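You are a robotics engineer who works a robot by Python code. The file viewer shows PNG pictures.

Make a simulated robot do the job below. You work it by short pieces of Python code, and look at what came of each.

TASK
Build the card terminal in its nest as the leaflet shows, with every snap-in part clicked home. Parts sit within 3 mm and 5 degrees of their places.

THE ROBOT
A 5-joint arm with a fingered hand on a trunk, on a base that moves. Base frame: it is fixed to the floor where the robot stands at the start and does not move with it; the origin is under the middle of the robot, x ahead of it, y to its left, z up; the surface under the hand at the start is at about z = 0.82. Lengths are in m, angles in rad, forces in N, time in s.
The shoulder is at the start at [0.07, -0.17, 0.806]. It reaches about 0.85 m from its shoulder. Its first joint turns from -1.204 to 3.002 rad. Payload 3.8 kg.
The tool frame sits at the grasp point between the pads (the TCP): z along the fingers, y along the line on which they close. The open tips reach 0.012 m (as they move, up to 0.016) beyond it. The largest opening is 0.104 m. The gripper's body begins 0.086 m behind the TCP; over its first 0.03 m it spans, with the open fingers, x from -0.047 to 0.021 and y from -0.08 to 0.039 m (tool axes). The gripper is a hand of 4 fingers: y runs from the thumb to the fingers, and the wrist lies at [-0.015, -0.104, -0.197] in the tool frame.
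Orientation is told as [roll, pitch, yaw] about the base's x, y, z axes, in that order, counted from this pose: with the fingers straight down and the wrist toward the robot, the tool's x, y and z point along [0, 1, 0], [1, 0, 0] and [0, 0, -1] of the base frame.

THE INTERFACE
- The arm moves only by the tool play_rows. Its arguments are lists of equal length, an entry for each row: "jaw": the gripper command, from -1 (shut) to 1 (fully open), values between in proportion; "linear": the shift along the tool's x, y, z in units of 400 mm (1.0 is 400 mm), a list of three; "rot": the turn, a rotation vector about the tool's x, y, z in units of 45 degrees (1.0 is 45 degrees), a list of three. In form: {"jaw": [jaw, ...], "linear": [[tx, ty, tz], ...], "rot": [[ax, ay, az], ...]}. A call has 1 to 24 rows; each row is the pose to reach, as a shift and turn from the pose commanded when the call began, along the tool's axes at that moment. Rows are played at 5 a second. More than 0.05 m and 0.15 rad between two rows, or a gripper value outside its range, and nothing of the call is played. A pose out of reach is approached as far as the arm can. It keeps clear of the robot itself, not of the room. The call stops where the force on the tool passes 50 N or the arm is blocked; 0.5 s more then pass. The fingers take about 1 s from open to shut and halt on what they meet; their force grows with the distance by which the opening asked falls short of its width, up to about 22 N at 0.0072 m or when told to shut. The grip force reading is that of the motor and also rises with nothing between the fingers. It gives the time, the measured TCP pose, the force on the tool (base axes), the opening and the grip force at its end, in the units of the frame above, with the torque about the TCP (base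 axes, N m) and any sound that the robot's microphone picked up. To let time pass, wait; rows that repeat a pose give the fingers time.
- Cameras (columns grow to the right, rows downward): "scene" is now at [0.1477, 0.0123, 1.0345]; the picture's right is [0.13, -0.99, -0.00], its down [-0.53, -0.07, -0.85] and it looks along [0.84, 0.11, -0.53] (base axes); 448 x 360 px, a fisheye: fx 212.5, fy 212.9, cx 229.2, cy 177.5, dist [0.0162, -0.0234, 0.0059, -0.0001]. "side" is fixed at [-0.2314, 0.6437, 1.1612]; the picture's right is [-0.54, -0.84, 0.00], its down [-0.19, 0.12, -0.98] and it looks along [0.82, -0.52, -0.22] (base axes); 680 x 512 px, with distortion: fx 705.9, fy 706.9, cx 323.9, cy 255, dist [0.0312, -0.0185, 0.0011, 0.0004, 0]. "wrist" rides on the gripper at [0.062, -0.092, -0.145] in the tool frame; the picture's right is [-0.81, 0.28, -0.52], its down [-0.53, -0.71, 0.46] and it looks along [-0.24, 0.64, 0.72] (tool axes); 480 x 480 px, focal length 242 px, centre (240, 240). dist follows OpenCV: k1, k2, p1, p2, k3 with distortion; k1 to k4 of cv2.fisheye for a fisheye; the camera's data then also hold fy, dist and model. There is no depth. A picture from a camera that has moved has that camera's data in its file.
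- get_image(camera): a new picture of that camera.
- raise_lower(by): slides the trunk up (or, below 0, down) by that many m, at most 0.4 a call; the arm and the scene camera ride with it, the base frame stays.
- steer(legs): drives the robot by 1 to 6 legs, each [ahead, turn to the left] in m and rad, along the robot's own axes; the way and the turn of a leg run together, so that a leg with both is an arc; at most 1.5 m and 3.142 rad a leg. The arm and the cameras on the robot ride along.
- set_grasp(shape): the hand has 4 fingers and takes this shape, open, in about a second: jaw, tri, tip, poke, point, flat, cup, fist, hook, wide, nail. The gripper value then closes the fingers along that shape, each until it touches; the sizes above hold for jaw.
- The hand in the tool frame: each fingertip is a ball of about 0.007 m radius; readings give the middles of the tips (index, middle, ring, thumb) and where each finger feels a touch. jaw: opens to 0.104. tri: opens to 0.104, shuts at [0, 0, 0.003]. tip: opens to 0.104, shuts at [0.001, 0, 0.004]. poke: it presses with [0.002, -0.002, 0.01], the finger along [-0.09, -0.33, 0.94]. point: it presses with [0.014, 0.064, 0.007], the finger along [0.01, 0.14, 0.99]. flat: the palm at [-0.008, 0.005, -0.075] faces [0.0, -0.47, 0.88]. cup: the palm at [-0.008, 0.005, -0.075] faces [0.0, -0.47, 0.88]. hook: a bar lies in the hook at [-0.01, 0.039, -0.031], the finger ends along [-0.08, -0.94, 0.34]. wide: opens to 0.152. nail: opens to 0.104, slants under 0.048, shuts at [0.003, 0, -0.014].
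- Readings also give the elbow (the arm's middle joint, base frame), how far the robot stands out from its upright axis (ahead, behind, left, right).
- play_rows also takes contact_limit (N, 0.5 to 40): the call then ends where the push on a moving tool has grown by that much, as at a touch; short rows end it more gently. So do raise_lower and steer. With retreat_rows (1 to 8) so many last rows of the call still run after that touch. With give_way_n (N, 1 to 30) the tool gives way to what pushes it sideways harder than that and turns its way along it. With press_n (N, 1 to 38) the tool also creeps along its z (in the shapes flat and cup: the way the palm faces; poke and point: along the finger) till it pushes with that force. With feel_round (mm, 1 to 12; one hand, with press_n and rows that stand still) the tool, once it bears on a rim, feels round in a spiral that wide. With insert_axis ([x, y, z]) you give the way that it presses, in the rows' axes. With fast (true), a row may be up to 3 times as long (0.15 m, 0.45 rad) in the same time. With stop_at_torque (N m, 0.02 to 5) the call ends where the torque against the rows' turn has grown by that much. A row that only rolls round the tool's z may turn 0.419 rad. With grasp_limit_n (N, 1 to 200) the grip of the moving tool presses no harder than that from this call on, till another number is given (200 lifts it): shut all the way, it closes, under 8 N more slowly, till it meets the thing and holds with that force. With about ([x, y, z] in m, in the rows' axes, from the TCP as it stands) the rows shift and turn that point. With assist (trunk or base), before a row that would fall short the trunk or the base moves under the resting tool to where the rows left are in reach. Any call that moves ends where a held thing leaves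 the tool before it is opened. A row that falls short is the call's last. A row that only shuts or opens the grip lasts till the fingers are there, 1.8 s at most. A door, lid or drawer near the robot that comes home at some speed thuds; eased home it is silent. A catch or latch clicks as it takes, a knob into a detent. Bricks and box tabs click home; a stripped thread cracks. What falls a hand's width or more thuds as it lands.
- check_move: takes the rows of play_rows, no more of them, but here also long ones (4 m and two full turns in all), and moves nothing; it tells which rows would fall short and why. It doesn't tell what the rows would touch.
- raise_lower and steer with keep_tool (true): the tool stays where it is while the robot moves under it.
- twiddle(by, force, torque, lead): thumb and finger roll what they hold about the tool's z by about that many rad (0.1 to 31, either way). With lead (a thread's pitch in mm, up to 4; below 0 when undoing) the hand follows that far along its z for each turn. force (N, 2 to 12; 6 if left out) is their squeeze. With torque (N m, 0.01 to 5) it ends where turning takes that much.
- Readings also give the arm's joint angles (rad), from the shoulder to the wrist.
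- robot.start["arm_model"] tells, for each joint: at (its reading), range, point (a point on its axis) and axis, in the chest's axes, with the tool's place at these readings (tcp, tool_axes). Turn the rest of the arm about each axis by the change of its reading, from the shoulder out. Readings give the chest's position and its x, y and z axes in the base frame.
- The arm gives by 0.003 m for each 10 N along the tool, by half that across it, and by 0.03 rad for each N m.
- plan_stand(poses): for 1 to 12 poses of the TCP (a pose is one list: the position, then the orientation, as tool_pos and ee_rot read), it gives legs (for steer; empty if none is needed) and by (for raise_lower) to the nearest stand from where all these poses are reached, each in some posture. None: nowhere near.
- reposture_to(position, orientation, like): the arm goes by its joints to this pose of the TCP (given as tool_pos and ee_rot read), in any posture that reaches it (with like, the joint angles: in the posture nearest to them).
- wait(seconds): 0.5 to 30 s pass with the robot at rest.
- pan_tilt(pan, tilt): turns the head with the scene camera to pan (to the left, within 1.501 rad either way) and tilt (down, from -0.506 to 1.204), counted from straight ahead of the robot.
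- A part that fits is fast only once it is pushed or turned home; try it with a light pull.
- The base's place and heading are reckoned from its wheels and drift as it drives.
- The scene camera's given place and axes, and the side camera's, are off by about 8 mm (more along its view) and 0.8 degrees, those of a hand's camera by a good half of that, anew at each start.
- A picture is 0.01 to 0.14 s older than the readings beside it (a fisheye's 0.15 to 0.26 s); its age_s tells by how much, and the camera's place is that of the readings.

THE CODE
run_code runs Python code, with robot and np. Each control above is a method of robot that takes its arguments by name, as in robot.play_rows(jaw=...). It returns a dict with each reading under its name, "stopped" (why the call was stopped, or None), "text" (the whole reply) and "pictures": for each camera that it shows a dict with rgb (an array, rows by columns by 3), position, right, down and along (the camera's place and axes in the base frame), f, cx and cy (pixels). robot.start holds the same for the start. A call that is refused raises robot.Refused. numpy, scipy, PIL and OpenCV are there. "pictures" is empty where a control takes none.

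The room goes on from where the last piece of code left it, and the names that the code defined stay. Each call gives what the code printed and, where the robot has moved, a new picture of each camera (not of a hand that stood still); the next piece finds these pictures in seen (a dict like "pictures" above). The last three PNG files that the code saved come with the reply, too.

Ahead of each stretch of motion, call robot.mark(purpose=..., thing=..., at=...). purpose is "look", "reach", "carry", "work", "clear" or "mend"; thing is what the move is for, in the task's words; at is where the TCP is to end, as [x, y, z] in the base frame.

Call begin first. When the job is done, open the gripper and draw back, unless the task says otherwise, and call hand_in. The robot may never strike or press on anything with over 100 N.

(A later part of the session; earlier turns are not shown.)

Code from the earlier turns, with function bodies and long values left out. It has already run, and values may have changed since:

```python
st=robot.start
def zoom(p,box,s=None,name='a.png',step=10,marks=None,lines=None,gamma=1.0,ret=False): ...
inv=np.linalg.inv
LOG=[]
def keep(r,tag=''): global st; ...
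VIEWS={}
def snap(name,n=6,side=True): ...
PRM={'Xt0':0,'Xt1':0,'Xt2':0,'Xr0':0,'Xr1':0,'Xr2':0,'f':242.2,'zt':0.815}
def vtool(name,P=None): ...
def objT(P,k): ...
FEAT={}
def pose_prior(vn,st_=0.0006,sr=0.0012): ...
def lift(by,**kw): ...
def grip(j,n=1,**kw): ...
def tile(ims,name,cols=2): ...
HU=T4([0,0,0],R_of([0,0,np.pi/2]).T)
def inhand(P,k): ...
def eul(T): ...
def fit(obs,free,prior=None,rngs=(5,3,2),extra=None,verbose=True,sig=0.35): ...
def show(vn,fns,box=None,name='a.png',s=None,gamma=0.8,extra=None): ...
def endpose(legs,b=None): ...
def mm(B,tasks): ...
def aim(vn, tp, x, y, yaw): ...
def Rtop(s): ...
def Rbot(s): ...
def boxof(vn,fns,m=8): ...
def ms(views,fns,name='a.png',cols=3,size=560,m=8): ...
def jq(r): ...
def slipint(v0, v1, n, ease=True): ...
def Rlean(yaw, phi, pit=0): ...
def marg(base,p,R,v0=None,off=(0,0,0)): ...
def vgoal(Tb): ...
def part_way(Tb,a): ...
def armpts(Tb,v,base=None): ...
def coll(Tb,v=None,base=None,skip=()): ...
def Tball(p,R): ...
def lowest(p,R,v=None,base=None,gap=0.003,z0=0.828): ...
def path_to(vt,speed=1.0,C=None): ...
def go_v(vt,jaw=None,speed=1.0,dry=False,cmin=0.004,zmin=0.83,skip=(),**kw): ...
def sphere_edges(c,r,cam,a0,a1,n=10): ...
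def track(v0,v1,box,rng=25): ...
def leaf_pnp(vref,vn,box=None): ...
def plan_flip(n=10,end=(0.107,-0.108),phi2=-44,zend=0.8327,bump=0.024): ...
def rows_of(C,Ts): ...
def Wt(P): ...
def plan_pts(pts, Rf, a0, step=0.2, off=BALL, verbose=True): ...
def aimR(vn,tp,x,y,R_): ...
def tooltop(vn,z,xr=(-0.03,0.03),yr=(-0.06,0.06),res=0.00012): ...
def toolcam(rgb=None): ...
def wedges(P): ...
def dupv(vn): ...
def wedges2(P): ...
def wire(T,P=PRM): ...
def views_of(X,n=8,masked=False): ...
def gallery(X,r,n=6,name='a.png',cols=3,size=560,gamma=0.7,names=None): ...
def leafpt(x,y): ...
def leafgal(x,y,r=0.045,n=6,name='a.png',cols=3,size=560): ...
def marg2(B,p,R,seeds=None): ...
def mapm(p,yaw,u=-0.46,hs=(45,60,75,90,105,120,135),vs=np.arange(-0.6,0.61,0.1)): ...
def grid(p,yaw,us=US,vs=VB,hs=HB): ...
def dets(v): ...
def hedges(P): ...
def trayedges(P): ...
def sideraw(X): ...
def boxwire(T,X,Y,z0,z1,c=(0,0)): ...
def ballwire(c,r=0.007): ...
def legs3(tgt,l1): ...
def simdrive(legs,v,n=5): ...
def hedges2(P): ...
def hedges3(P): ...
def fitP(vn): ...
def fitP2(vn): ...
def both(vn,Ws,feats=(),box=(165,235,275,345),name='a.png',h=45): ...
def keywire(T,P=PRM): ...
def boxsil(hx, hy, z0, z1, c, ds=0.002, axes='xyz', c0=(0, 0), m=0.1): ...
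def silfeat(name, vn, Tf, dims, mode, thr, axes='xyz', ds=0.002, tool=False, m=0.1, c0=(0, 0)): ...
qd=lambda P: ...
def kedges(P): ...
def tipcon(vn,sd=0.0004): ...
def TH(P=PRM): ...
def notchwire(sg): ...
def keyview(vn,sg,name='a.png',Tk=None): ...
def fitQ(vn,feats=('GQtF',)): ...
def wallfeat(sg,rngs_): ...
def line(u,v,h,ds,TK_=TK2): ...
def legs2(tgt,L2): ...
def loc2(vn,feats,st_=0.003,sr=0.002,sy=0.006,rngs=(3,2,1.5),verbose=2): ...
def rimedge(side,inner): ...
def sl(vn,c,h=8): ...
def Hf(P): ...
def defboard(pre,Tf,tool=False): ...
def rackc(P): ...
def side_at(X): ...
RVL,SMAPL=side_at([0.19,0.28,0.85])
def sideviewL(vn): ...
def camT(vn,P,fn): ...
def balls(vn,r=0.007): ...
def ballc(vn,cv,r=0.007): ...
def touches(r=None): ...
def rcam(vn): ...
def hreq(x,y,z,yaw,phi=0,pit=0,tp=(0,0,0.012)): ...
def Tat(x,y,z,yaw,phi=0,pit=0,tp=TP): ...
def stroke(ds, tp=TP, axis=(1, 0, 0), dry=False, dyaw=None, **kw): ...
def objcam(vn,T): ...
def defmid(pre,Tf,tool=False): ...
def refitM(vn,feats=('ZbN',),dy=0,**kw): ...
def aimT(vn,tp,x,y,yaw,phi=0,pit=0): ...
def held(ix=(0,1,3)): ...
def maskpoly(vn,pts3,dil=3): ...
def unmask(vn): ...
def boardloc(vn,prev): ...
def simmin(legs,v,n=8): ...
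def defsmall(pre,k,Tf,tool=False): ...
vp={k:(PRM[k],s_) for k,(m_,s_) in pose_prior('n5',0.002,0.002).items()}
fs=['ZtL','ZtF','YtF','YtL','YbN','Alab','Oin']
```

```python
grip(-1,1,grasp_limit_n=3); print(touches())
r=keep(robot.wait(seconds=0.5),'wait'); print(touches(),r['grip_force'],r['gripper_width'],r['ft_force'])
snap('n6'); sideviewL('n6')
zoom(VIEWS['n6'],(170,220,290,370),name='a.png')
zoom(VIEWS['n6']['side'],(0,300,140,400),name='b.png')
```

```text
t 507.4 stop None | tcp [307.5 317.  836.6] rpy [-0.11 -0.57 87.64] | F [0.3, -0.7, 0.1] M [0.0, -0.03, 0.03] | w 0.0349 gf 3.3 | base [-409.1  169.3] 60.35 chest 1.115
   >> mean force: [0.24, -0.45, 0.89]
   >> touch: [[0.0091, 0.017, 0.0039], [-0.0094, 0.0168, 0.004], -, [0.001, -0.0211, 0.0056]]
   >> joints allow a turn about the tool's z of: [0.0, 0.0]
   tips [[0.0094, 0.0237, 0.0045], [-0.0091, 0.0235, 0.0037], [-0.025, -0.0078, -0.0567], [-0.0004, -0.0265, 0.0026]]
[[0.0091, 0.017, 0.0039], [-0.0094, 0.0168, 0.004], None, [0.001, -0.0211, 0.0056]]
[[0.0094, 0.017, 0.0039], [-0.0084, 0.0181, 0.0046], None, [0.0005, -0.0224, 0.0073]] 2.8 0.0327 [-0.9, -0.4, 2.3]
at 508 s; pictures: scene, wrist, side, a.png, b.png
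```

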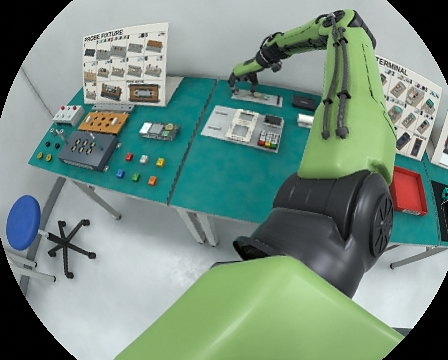

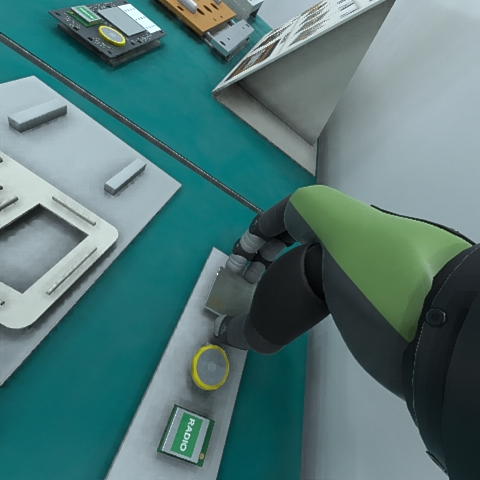

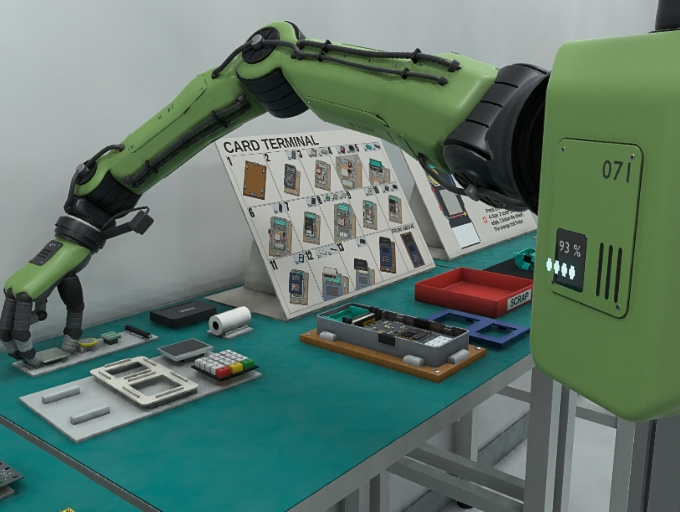

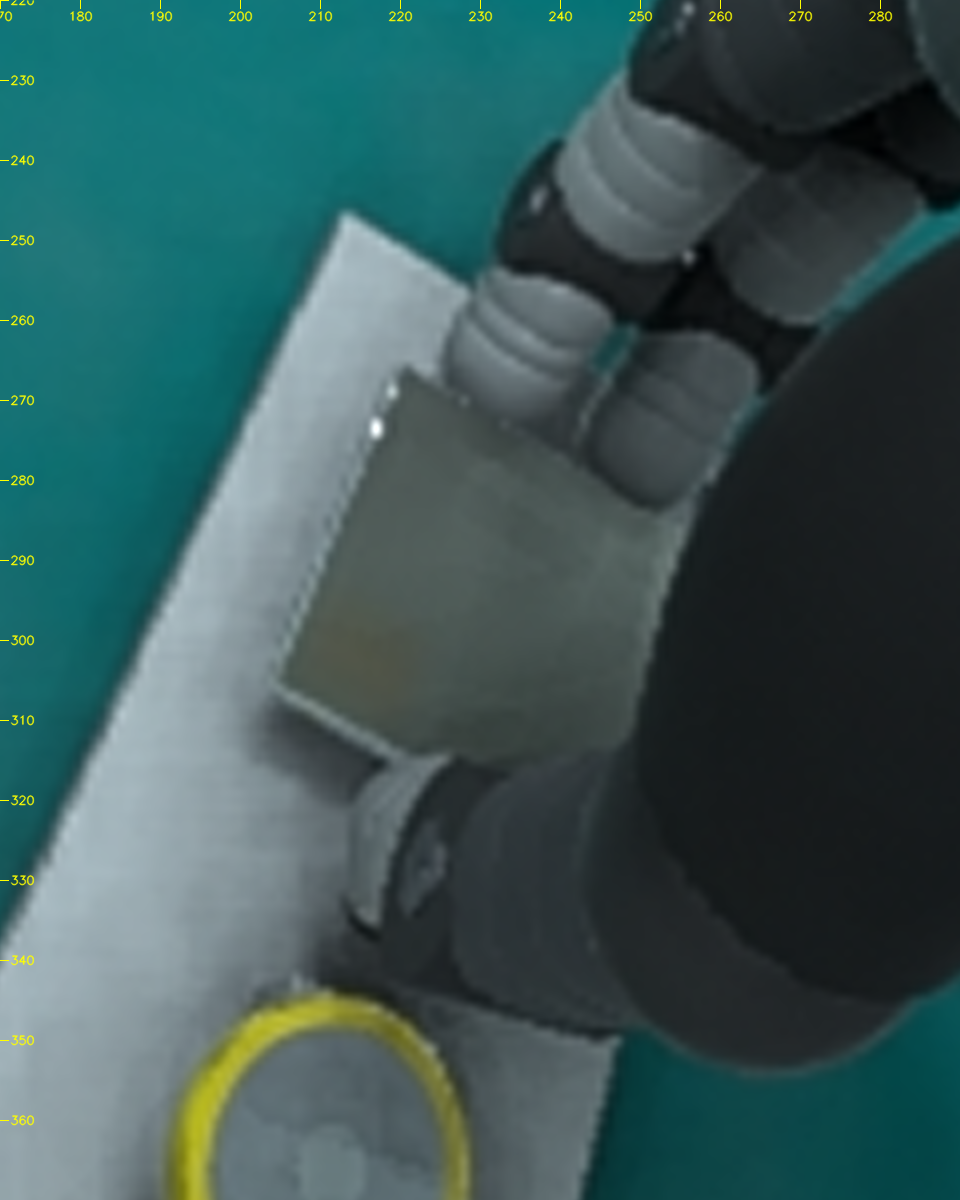

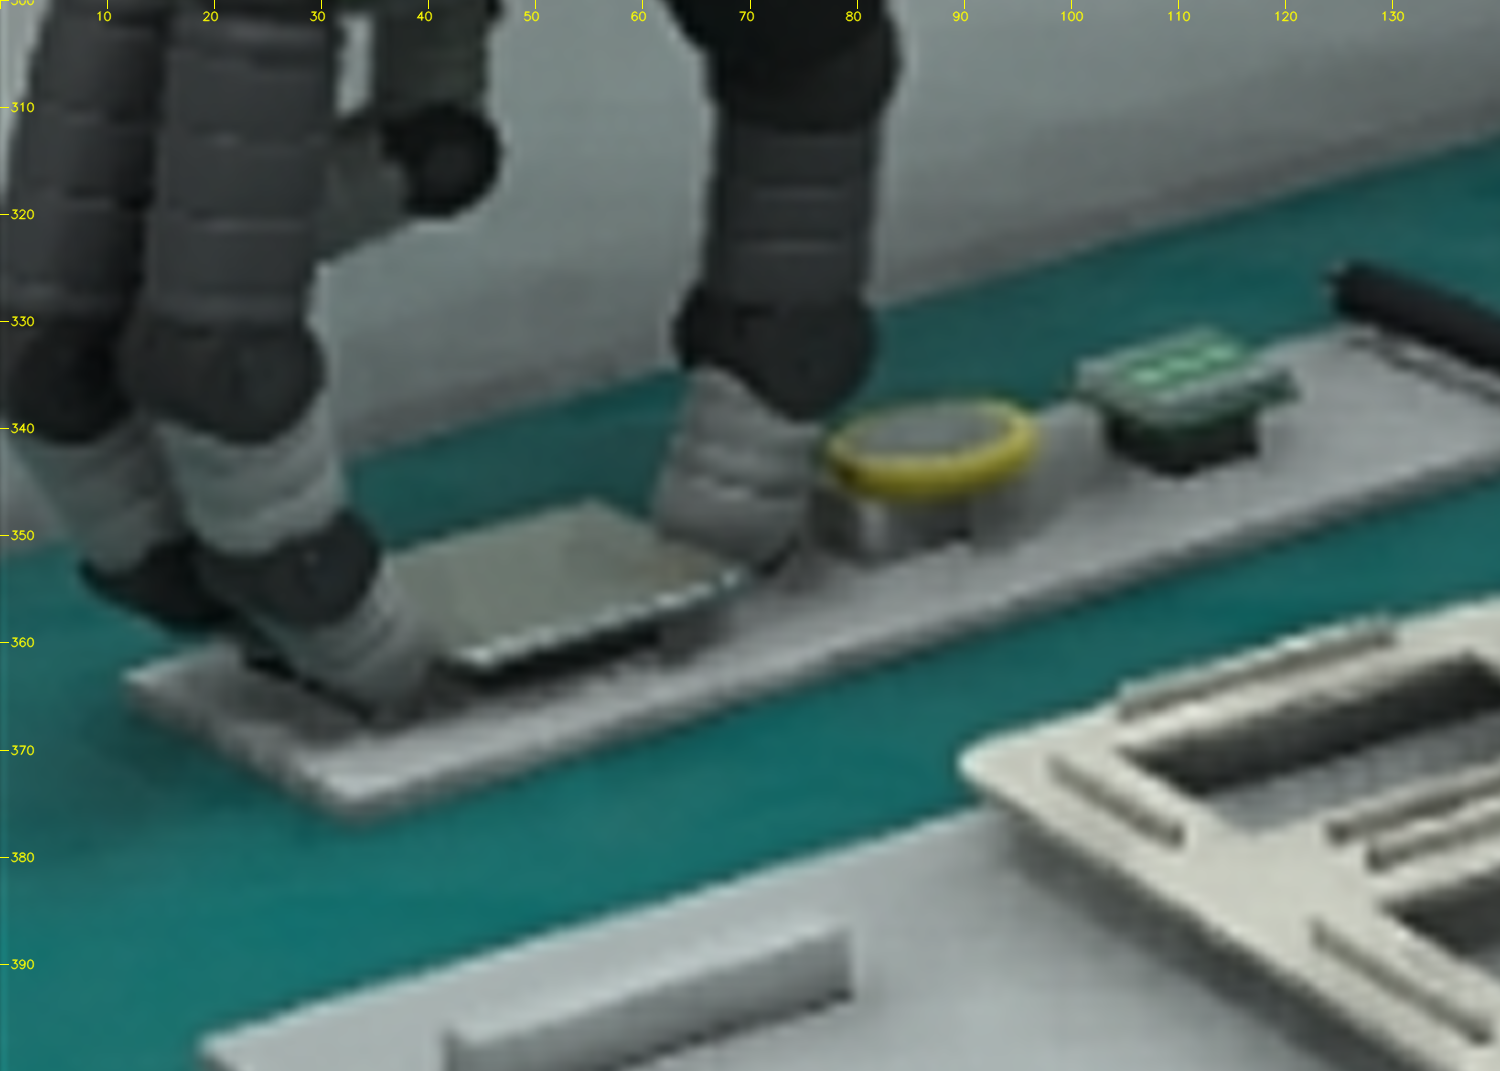

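```python
robot.mark(purpose='carry',thing='shield can',at=[0.30,0.30,0.87])
lift(0.006); print(touches())
r=keep(robot.wait(seconds=0.5),'wait'); print(touches(),r['grip_force'],r['gripper_width'],r['fingertips'])
snap('n7'); sideviewL('n7')
zoom(VIEWS['n7'],(170,220,290,370),name='a.png')
zoom(VIEWS['n7']['side'],(0,300,140,400),name='b.png')
```

```text
t 508.8 stop None | tcp [307.3 315.1 841.7] rpy [-0.23 -0.57 87.64] | F [0.0, 0.9, 2.4] M [-0.03, 0.03, 0.0] | w 0.0278 gf 0.2 | base [-409.1  168.8] 60.39 chest 1.1222
   >> touch: [[0.0086, 0.015, 0.0078], [-0.0094, 0.015, 0.0075], -, [-0.0003, -0.0199, 0.0103]]
[[0.0086, 0.015, 0.0078], [-0.0094, 0.015, 0.0075], None, [-0.0003, -0.0199, 0.0103]]
[[0.0086, 0.0152, 0.0081], None, None, [-0.0032, -0.0196, 0.0114]] 3.4 0.0268 [[0.0089, 0.0184, 0.0036], [-0.0093, 0.0212, 0.0032], [-0.0248, -0.0068, -0.0565], [-0.0012, -0.0191, 0.0034]]
at 509 s; pictures: scene, wrist, side, a.png, b.png
```

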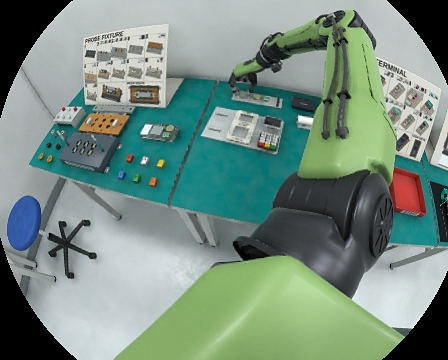

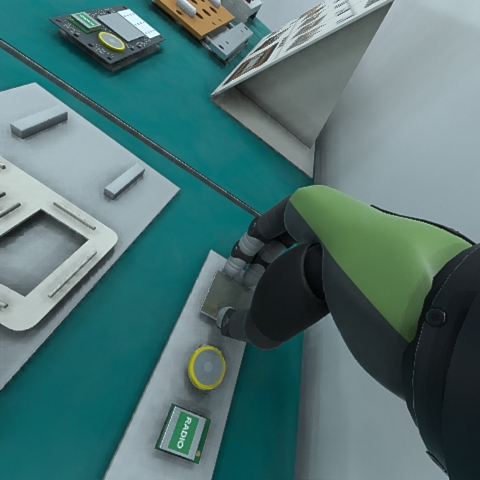

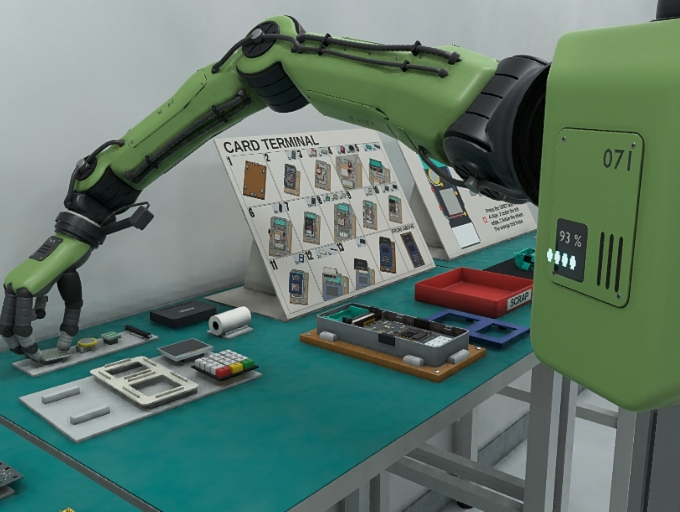

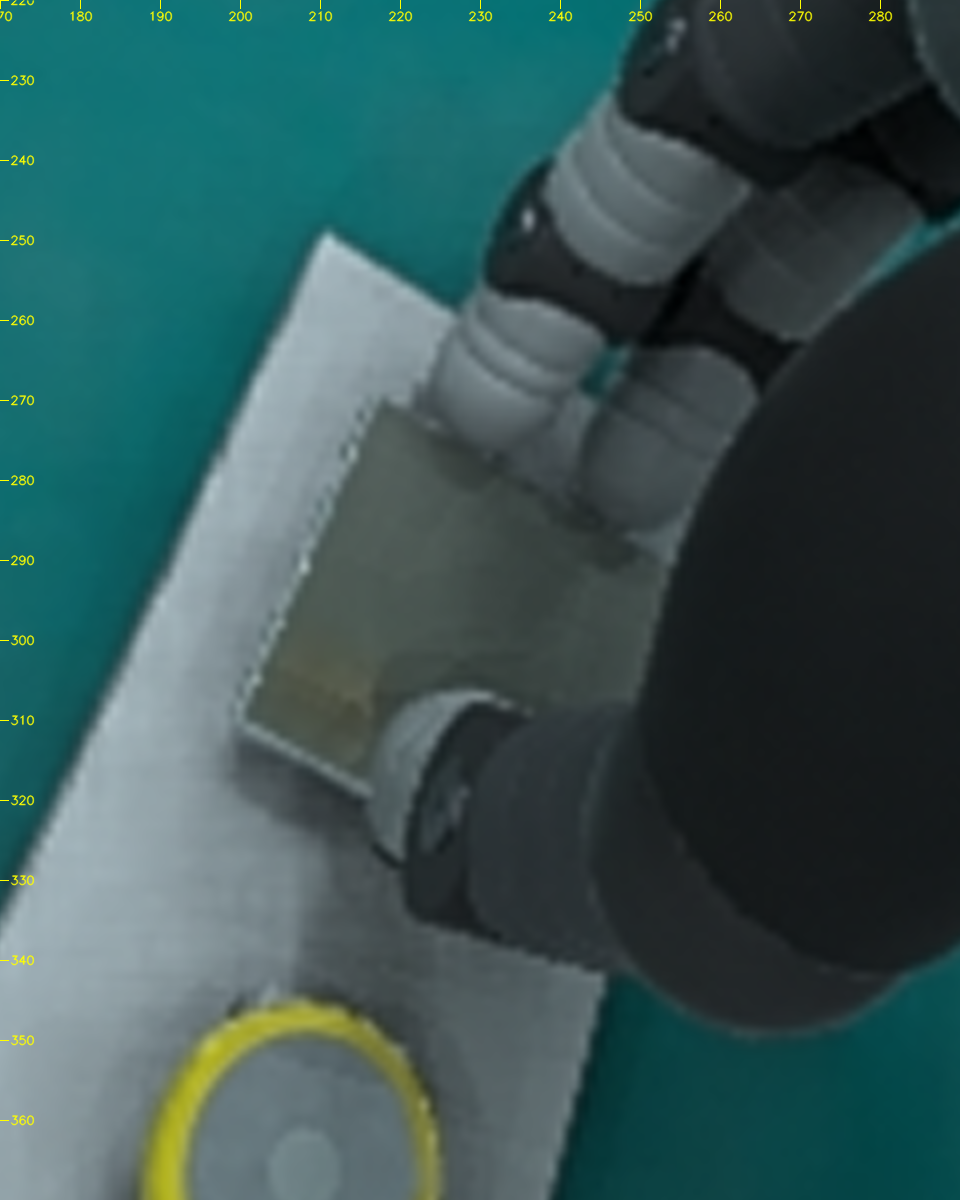

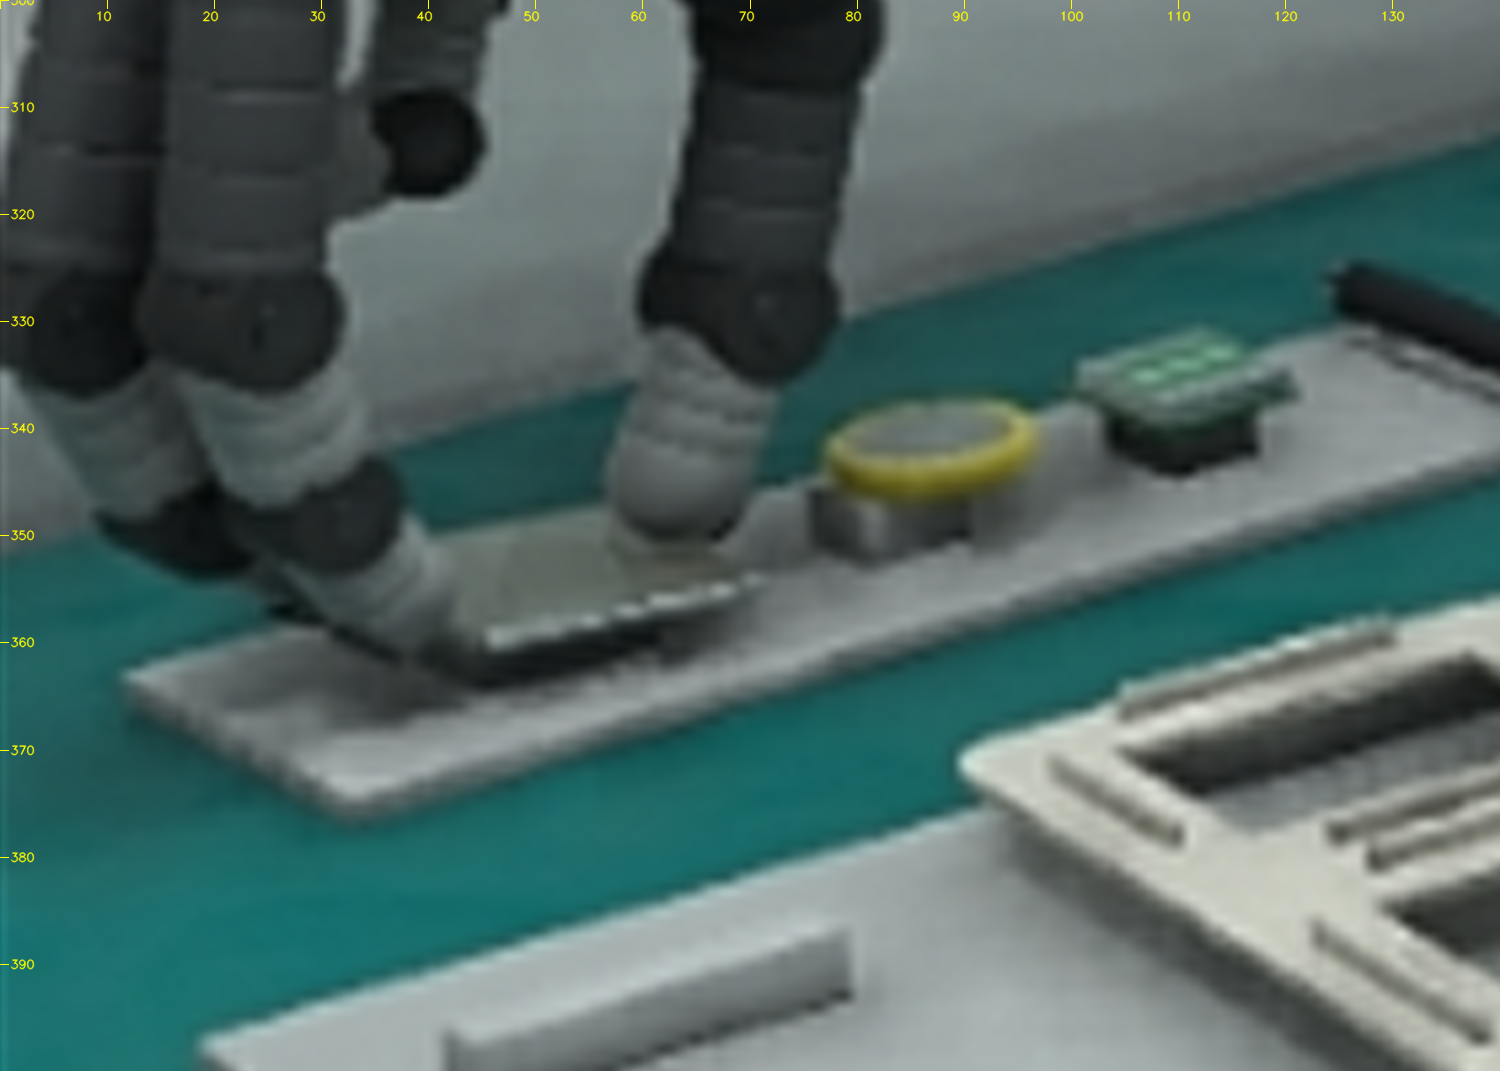

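```python
robot.mark(purpose='mend',thing='shield can',at=[0.670,0.487,0.86])
lift(0.018); print(touches())
snap('n8'); sideviewL('n8')
zoom(VIEWS['n8'],(170,220,290,370),name='a.png')
zoom(VIEWS['n8']['side'],(0,300,140,400),name='b.png')
for i,(tag,r) in enumerate(LOG):
    if r.get('shape') in('nail','tip'):
        print(i,tag,r['shape'],r['time'],r['tool_pos'][2],r['gripper_width'],r['grip_force'],r['fingertips'][0],r['fingertips'][3],touches(r))
print([ (k,v['st']['shape'],v['st']['gripper_width']) for k,v in VIEWS.items() if 'st' in v and v['st'].get('shape') in ('nail','tip')])
```

```text
t 510.2 stop None | tcp [307.1 317.2 858.2] rpy [-0.23 -0.57 87.47] | F [0.1, -0.3, -0.8] M [-0.01, 0.0, 0.01] | w 0.0246 gf 2.8 | base [-409.2  168.8] 60.38 chest 1.1405
   >> touch: [-, [-0.0112, 0.0177, 0.0107], -, [-0.0066, -0.0192, 0.0101]]
[None, [-0.0112, 0.0177, 0.0107], None, [-0.0066, -0.0192, 0.0101]]
68 shape nail 155.3 0.9104 0.0938 0.2 [0.0016, 0.0541, 0.0041] [-0.0008, -0.0548, 0.0031] [None, None, None, None]
69 rows nail 158.5 0.9244 0.0338 5.3 [0.002, 0.0223, -0.0144] [0.0014, -0.0244, -0.0163] [None, None, None, None]
70 rows nail 159.3 0.9275 0.0318 0.0 [0.0022, 0.0244, -0.013] [0.0007, -0.0245, -0.0152] [None, None, None, None]
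71 trunk nail 161.0 0.8276 0.0319 0.1 [0.0022, 0.0244, -0.013] [0.0007, -0.0245, -0.0152] [None, None, None, None]
72 trunk nail 162.7 0.815 0.0319 0.1 [0.0014, 0.0227, -0.0143] [0.0007, -0.0245, -0.0152] [[0.0054, 0.0205, -0.0062], None, None, None]
73 grip nail 163.8 0.8147 0.0167 6.0 [0.0029, 0.0143, -0.0135] [0.0015, -0.0181, -0.0145] [[0.0036, 0.0083, -0.0133], None, None, [0.0027, -0.0121, -0.0146]]
74 trunk nail 164.7 0.8245 0.0139 6.1 [0.0029, 0.0137, -0.0132] [0.0033, -0.0159, -0.0148] [[0.0032, 0.0091, -0.0119], None, None, [0.0028, -0.0108, -0.0141]]
75 trunk nail 167.4 1.0147 0.0139 6.1 [0.0029, 0.0137, -0.0132] [0.0033, -0.0159, -0.0148] [[0.003, 0.0099, -0.0123], None, None, [0.0032, -0.0111, -0.0147]]
76 rows nail 168.8 0.9879 0.0 0.2 [0.003, 0.005, -0.0139] [0.003, -0.009, -0.0151] [None, None, None, None]
77 shape tip 170.4 0.9888 0.092 0.0 [-0.0001, 0.0559, 0.0027] [0.0003, -0.0563, 0.0033] [None, None, None, None]
78 rows tip 173.4 1.0857 0.0312 0.0 [0.0002, 0.0206, 0.0034] [-0.0005, -0.0224, 0.0028] [None, None, None, None]
79 trunk tip 176.6 0.8514 0.0299 0.1 [0.0007, 0.0215, 0.0044] [-0.0005, -0.0224, 0.0028] [None, None, None, None]
80 rows tip 177.2 0.8474 0.0299 0.1 [0.0007, 0.0215, 0.0044] [-0.0005, -0.0224, 0.0028] [None, None, None, None]
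81 trunk tip 179.0 0.8321 0.0308 0.1 [0.0007, 0.0215, 0.0044] [-0.0005, -0.0224, 0.0028] [None, None, None, [0.0032, -0.0261, 0.0116]]
82 grip tip 180.3 0.8322 0.0158 3.8 [-0.0004, 0.0149, 0.004] [-0.0004, -0.0149, 0.0034] [[0.001, 0.0125, 0.0056], None, None, [0.001, -0.0106, 0.0041]]
83 trunk tip 182.0 0.9309 0.0145 3.4 [0.0003, 0.0164, 0.0047] [-0.0004, -0.0149, 0.0034] [[0.0, 0.011, 0.0038], None, None, [0.0005, -0.0091, 0.0032]]
84 rows tip 184.3 0.8693 0.0145 4.3 [0.0003, 0.0164, 0.0047] [-0.0004, -0.0149, 0.0034] [[0.0006, 0.0113, 0.0029], None, None, [-0.0001, -0.009, 0.003]]
85 trunk tip 186.2 0.9887 0.0145 4.0 [0.0003, 0.0164, 0.0047] [-0.0004, -0.0149, 0.0034] [[-0.0009, 0.0105, 0.0046], None, None, [-0.0006, -0.0096, 0.0019]]
86 rows tip 191.1 0.874 0.0145 3.5 [0.0003, 0.0164, 0.0047] [-0.0004, -0.0149, 0.0034] [[-0.0006, 0.0109, 0.0038], None, None, [0.0007, -0.0087, 0.0024]]
87 rows tip 191.8 0.8749 0.0145 3.9 [0.0003, 0.0164, 0.0047] [-0.0004, -0.0149, 0.0034] [[0.0, 0.0116, 0.0031], None, None, [0.0001, -0.0095, 0.0022]]
88 trunk tip 193.4 0.8576 0.0145 4.2 [0.0003, 0.0164, 0.0047] [-0.0004, -0.0149, 0.0034] [[-0.0001, 0.0109, 0.0042], None, None, [0.0002, -0.0096, 0.003]]
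89 grip tip 194.7 0.8579 0.0248 0.1 [-0.0001, 0.0188, 0.0031] [0.0002, -0.0192, 0.0031] [[-0.0019, 0.0236, 0.008], None, None, None]
90 grip tip 196.0 0.8577 0.0001 3.9 [0.0014, 0.0041, 0.0042] [0.0002, -0.0075, 0.0039] [None, None, None, None]
91 rows tip 197.0 0.8599 0.0001 4.2 [0.0014, 0.0041, 0.0042] [0.0002, -0.0071, 0.0042] [None, None, None, None]
92 trunk tip 198.8 0.856 0.0001 4.4 [0.0023, 0.005, 0.0037] [-0.0025, -0.0072, 0.0035] [None, None, None, [0.0008, -0.0091, 0.0109]]
93 trunk tip 201.0 0.8981 0.0001 4.1 [0.002, 0.0032, 0.0031] [-0.001, -0.0074, 0.0041] [None, None, None, None]
94 rows tip 205.1 1.0881 0.0276 0.1 [0.0002, 0.0213, 0.0029] [-0.0005, -0.0222, 0.0029] [None, None, None, None]
95 trunk tip 207.9 0.8949 0.0276 0.0 [0.0002, 0.0213, 0.0029] [-0.0005, -0.0222, 0.0029] [None, None, None, None]
96 trunk tip 209.1 0.8483 0.0276 0.0 [0.0002, 0.0213, 0.0029] [-0.0005, -0.0222, 0.0029] [None, None, None, None]
97 rows tip 209.7 0.8371 0.0276 0.1 [0.0002, 0.0213, 0.0029] [-0.0005, -0.0222, 0.0029] [None, None, None, None]
98 trunk tip 211.1 0.8312 0.028 0.0 [0.0002, 0.0213, 0.0029] [-0.0005, -0.0222, 0.0029] [[0.0032, 0.0231, 0.0135], None, None, [0.0034, -0.0262, 0.0121]]
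99 grip tip 211.8 0.8311 0.0119 1.1 [-0.0002, 0.0156, 0.0042] [-0.0001, -0.0167, 0.0033] [[0.0027, 0.0149, 0.01], None, None, [0.0008, -0.0094, 0.0054]]
100 wait tip 212.3 0.831 0.012 1.6 [-0.0001, 0.0134, 0.0049] [-0.0001, -0.0167, 0.0033] [[0.0022, 0.0132, 0.0105], None, None, [0.0011, -0.0114, 0.0052]]
101 flip tip 216.4 0.8348 0.0283 0.1 [-0.0005, 0.0203, 0.0039] [0.0003, -0.0212, 0.0035] [None, None, None, None]
102 rows tip 220.5 0.842 0.0 7.9 [0.0007, 0.0061, 0.0034] [0.0002, -0.0049, 0.0031] [None, None, None, None]
103 rows tip 221.6 0.8408 0.0 7.8 [0.0007, 0.0061, 0.0034] [-0.0008, -0.0034, 0.0027] [None, None, None, None]
104 trunk tip 224.2 1.0146 0.0 7.6 [0.0007, 0.0061, 0.0034] [-0.0008, -0.0034, 0.0027] [None, None, None, None]
105 shape nail 225.1 1.0159 0.0932 0.1 [0.0005, 0.0547, 0.0025] [0.0002, -0.0567, 0.0031] [None, None, None, None]
106 rows nail 229.0 0.8697 0.0301 0.1 [0.0015, 0.0212, -0.014] [0.0031, -0.0233, -0.0146] [None, None, None, None]
107 rows nail 229.6 0.8725 0.0306 0.1 [0.0023, 0.0216, -0.014] [0.0031, -0.0233, -0.0146] [None, None, None, None]
108 trunk nail 230.8 0.8263 0.0306 0.1 [0.0023, 0.0216, -0.014] [0.0031, -0.0233, -0.0146] [None, None, None, None]
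109 trunk nail 232.4 0.8136 0.0306 0.0 [0.0023, 0.0216, -0.014] [0.0031, -0.0233, -0.0146] [None, None, None, [0.0013, -0.0236, -0.0073]]
110 grip nail 233.7 0.8131 0.0172 2.8 [0.0033, 0.0147, -0.014] [0.0022, -0.0177, -0.0159] [[0.0031, 0.0092, -0.0145], None, None, [0.0015, -0.0116, -0.0151]]
111 trunk nail 235.7 0.9385 0.0163 1.8 [0.0033, 0.0147, -0.014] [0.0025, -0.017, -0.0147] [[0.0038, 0.0088, -0.0139], None, None, [0.0021, -0.0115, -0.0139]]
112 rows nail 237.7 0.8576 0.0163 2.0 [0.0033, 0.0147, -0.014] [0.0025, -0.017, -0.0147] [[0.0034, 0.0087, -0.0137], None, None, [0.0017, -0.0108, -0.0134]]
113 rows nail 238.4 0.8581 0.0163 1.9 [0.0033, 0.0147, -0.014] [0.0025, -0.017, -0.0147] [[0.003, 0.009, -0.0139], None, None, [0.0019, -0.0112, -0.0138]]
114 trunk nail 239.3 0.8428 0.0163 2.3 [0.0033, 0.0147, -0.014] [0.0025, -0.017, -0.0147] [[0.0031, 0.0093, -0.0141], None, None, [0.0021, -0.0113, -0.0143]]
115 grip nail 240.5 0.8423 0.0247 0.2 [0.0027, 0.0198, -0.0117] [0.0016, -0.0196, -0.015] [None, None, None, None]
116 trunk nail 241.6 0.8712 0.0247 0.1 [0.0027, 0.0198, -0.0117] [0.0016, -0.0196, -0.015] [None, None, None, None]
[('d2', 'nail', 0.0338), ('d3', 'nail', 0.0319), ('d4', 'nail', 0.0167), ('d5', 'nail', 0.0139), ('d6', 'nail', 0.0), ('d7', 'nail', 0.0), ('e1', 'tip', 0.0299), ('e2', 'tip', 0.0308), ('e3', 'tip', 0.0158), ('e4', 'tip', 0.0145), ('e5', 'tip', 0.0145), ('e6', 'tip', 0.0145), ('e7', 'tip', 0.0145), ('e8', 'tip', 0.0248), ('e9', 'tip', 0.0001), ('e10', 'tip', 0.0001), ('e11', 'tip', 0.0001), ('f1', 'tip', 0.0276), ('f2', 'tip', 0.0276), ('f3', 'tip', 0.028), ('f4', 'tip', 0.0119), ('f5', 'tip', 0.0283), ('f6', 'tip', 0.0), ('f7', 'tip', 0.0), ('g1', 'nail', 0.0301), ('g2', 'nail', 0.0306), ('g3', 'nail', 0.0163), ('g4', 'nail', 0.0163), ('g5',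 'nail', 0.0163), ('g6', 'nail', 0.0247)]
at 510 s; pictures: scene, wrist, side, a.png, b.png
```

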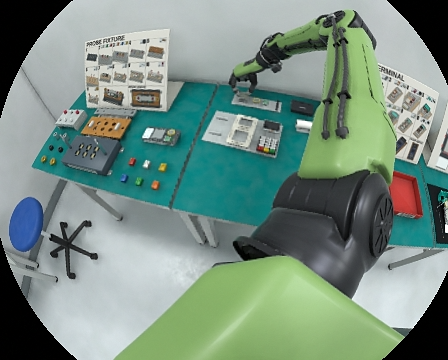

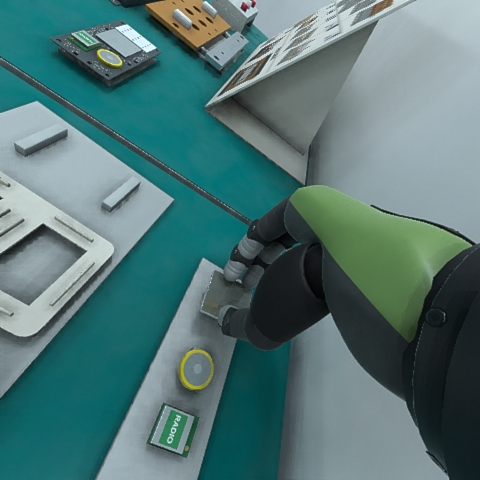

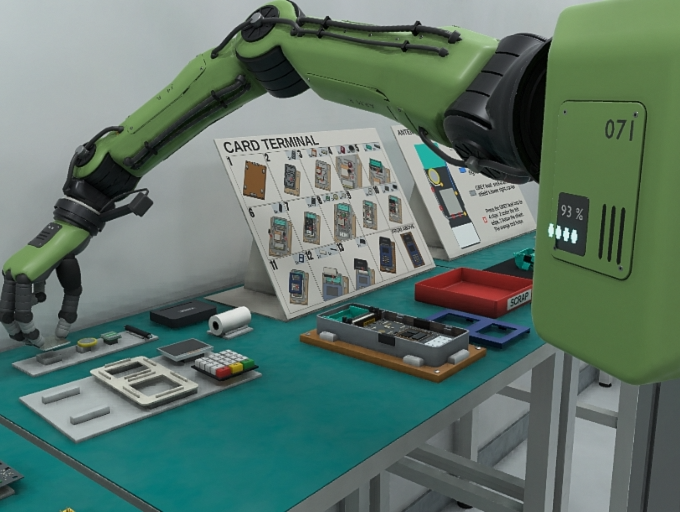

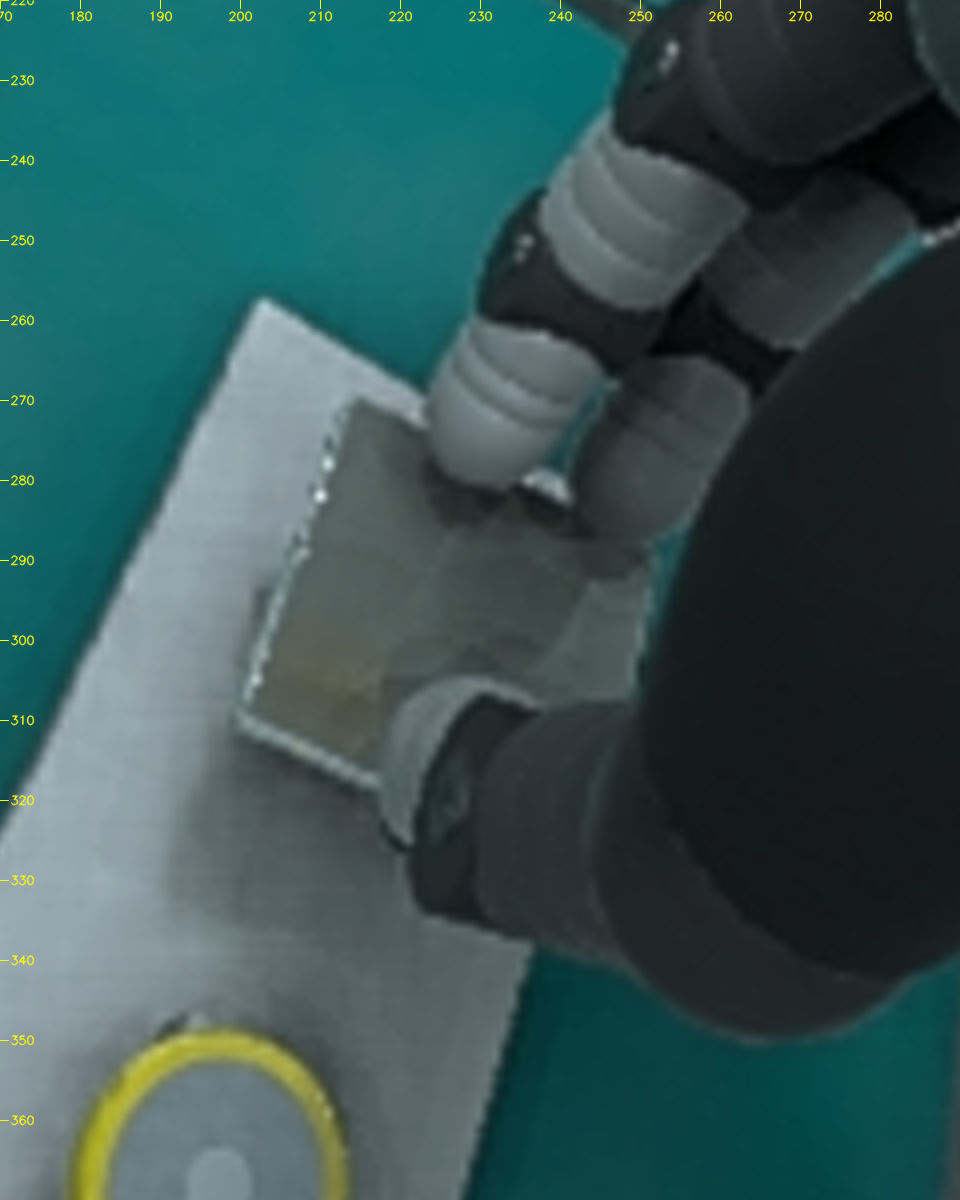

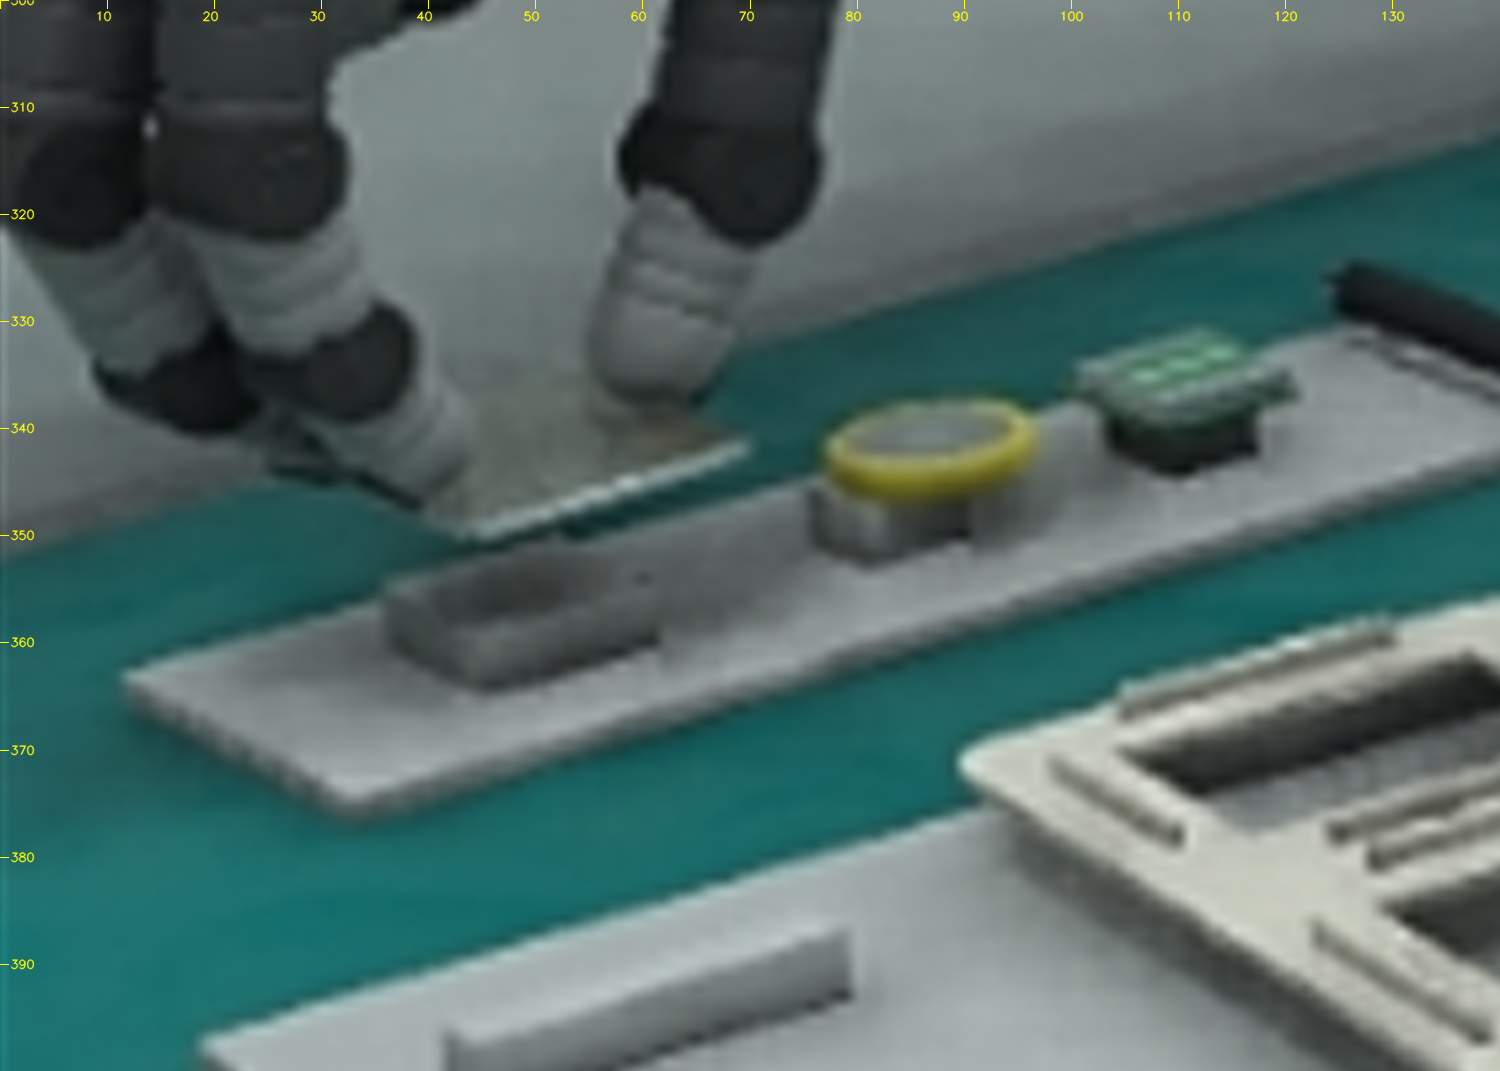

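```python
for i in range(2):
    r=keep(robot.wait(seconds=1.0),'wait'); print(touches(),r['grip_force'],r['gripper_width'],r['fingertips'])
snap('n9'); sideviewL('n9')
a=zoom(VIEWS['n8'],(185,250,275,345),s=8,name=None,ret=True); b=zoom(VIEWS['n9'],(185,250,275,345),s=8,name=None,ret=True)
tile([a,b],'a.png')
a=zoom(VIEWS['n8']['side'],(15,315,85,370),s=11,name=None,ret=True); b=zoom(VIEWS['n9']['side'],(15,315,85,370),s=11,name=None,ret=True)
tile([a,b],'b.png')
```

```text
[None, [-0.0114, 0.0184, 0.011], None, [-0.0058, -0.019, 0.0101]] 2.9 0.0246 [[0.0087, 0.0156, 0.0036], [-0.0089, 0.02, 0.0035], [-0.0254, -0.0057, -0.0612], [-0.0004, -0.0179, 0.0021]]
[None, [-0.011, 0.018, 0.0111], None, [-0.0062, -0.0182, 0.0097]] 2.3 0.0246 [[0.0087, 0.0156, 0.0036], [-0.0089, 0.02, 0.0035], [-0.0254, -0.0057, -0.0612], [-0.0004, -0.0179, 0.0021]]
at 512 s; pictures: scene, wrist, side, a.png, b.png
```

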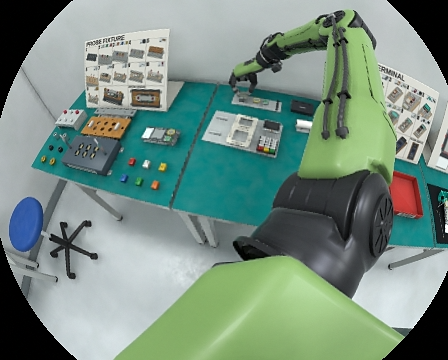

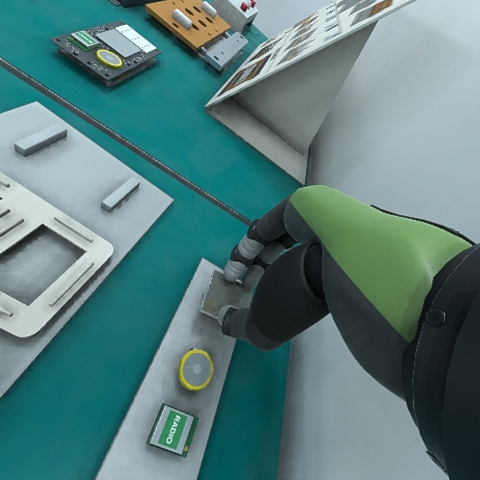

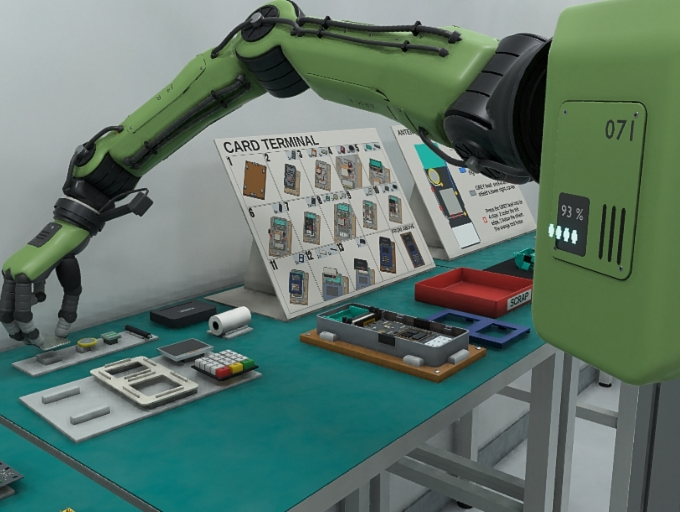

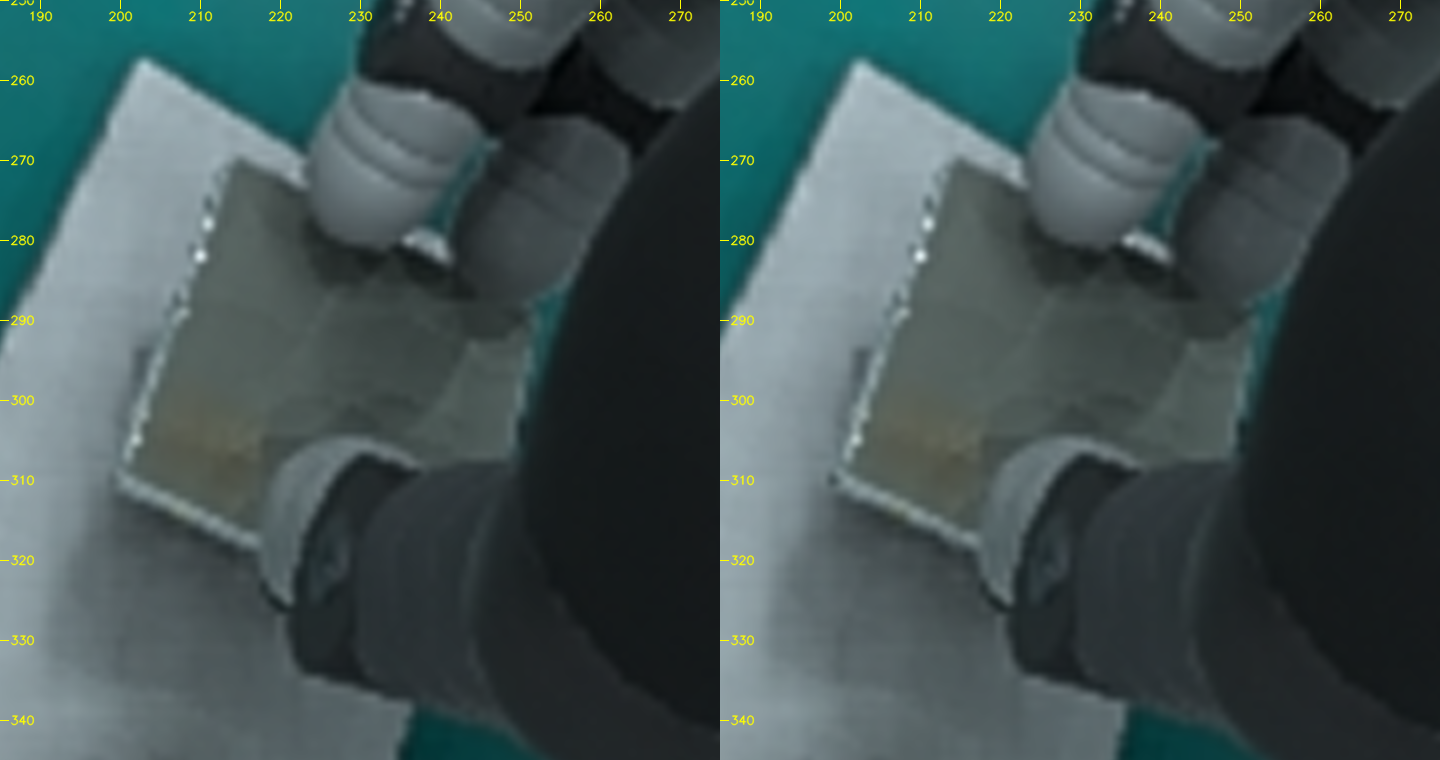

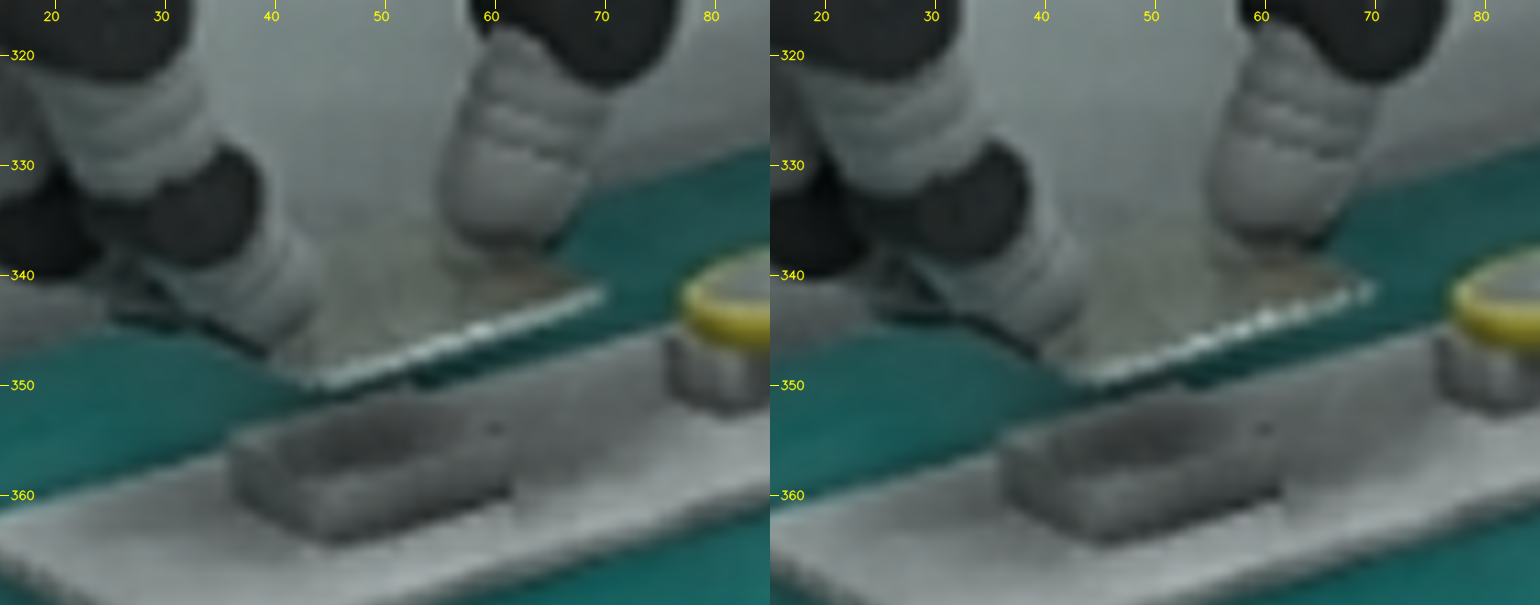

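```python
defsmall('GU','U',lambda P: inhand(P,'G'),True)
for k in pose_prior('n9'): PRM[k]=PRM[k.replace('n9','n5')]
vp={k:(PRM[k],s_) for k,(m_,s_) in pose_prior('n9',0.002,0.002).items()}
fit([('n9',f) for f in ['ZtL','ZtF','YbN','Alab','Oin']],list(vp),vp,rngs=(3,2,1.5),verbose=2)
print(FEAT['UtFs'][1:],FEAT['UtRs'][1:],FEAT['UbNs'][1:],FEAT['UbLs'][1:],PRM['UL'],PRM['UW'],PRM['UT'])
# hand-picked corners (wrist) + side
cw={'NL':(214.7,269.8),'NR':(200.2,308.8),'FL':(252.0,288.5)}
cs={'NL':(43.8,349.3),'NR':(70.0,341.0)}
print(SMAPL.shape)
```

```text
n9:ZtL 30/30 0.10 | n9:ZtF 22/30 0.21 | n9:YbN 31/36 0.36 | n9:Alab 24/24 0.14 | n9:Oin 24/24 0.82
n9.t0=-0.44(0.10)  n9.t1=0.28(0.09)  n9.t2=-0.12(0.24)  n9.r0=-0.24(0.09)  n9.r1=-0.11(0.10)  n9.r2=0.06(0.06)
(array([1., 0., 0.]), 6) (array([-0.33, -0.33, -0.33]), 5) (array([0.33, 0.33, 0.33]), 5) ('any', 5) 0.03685956516918618 0.03597649922977589 0.0015
(480, 480, 2)
at 512 s; pictures: none, as the robot has not moved
```

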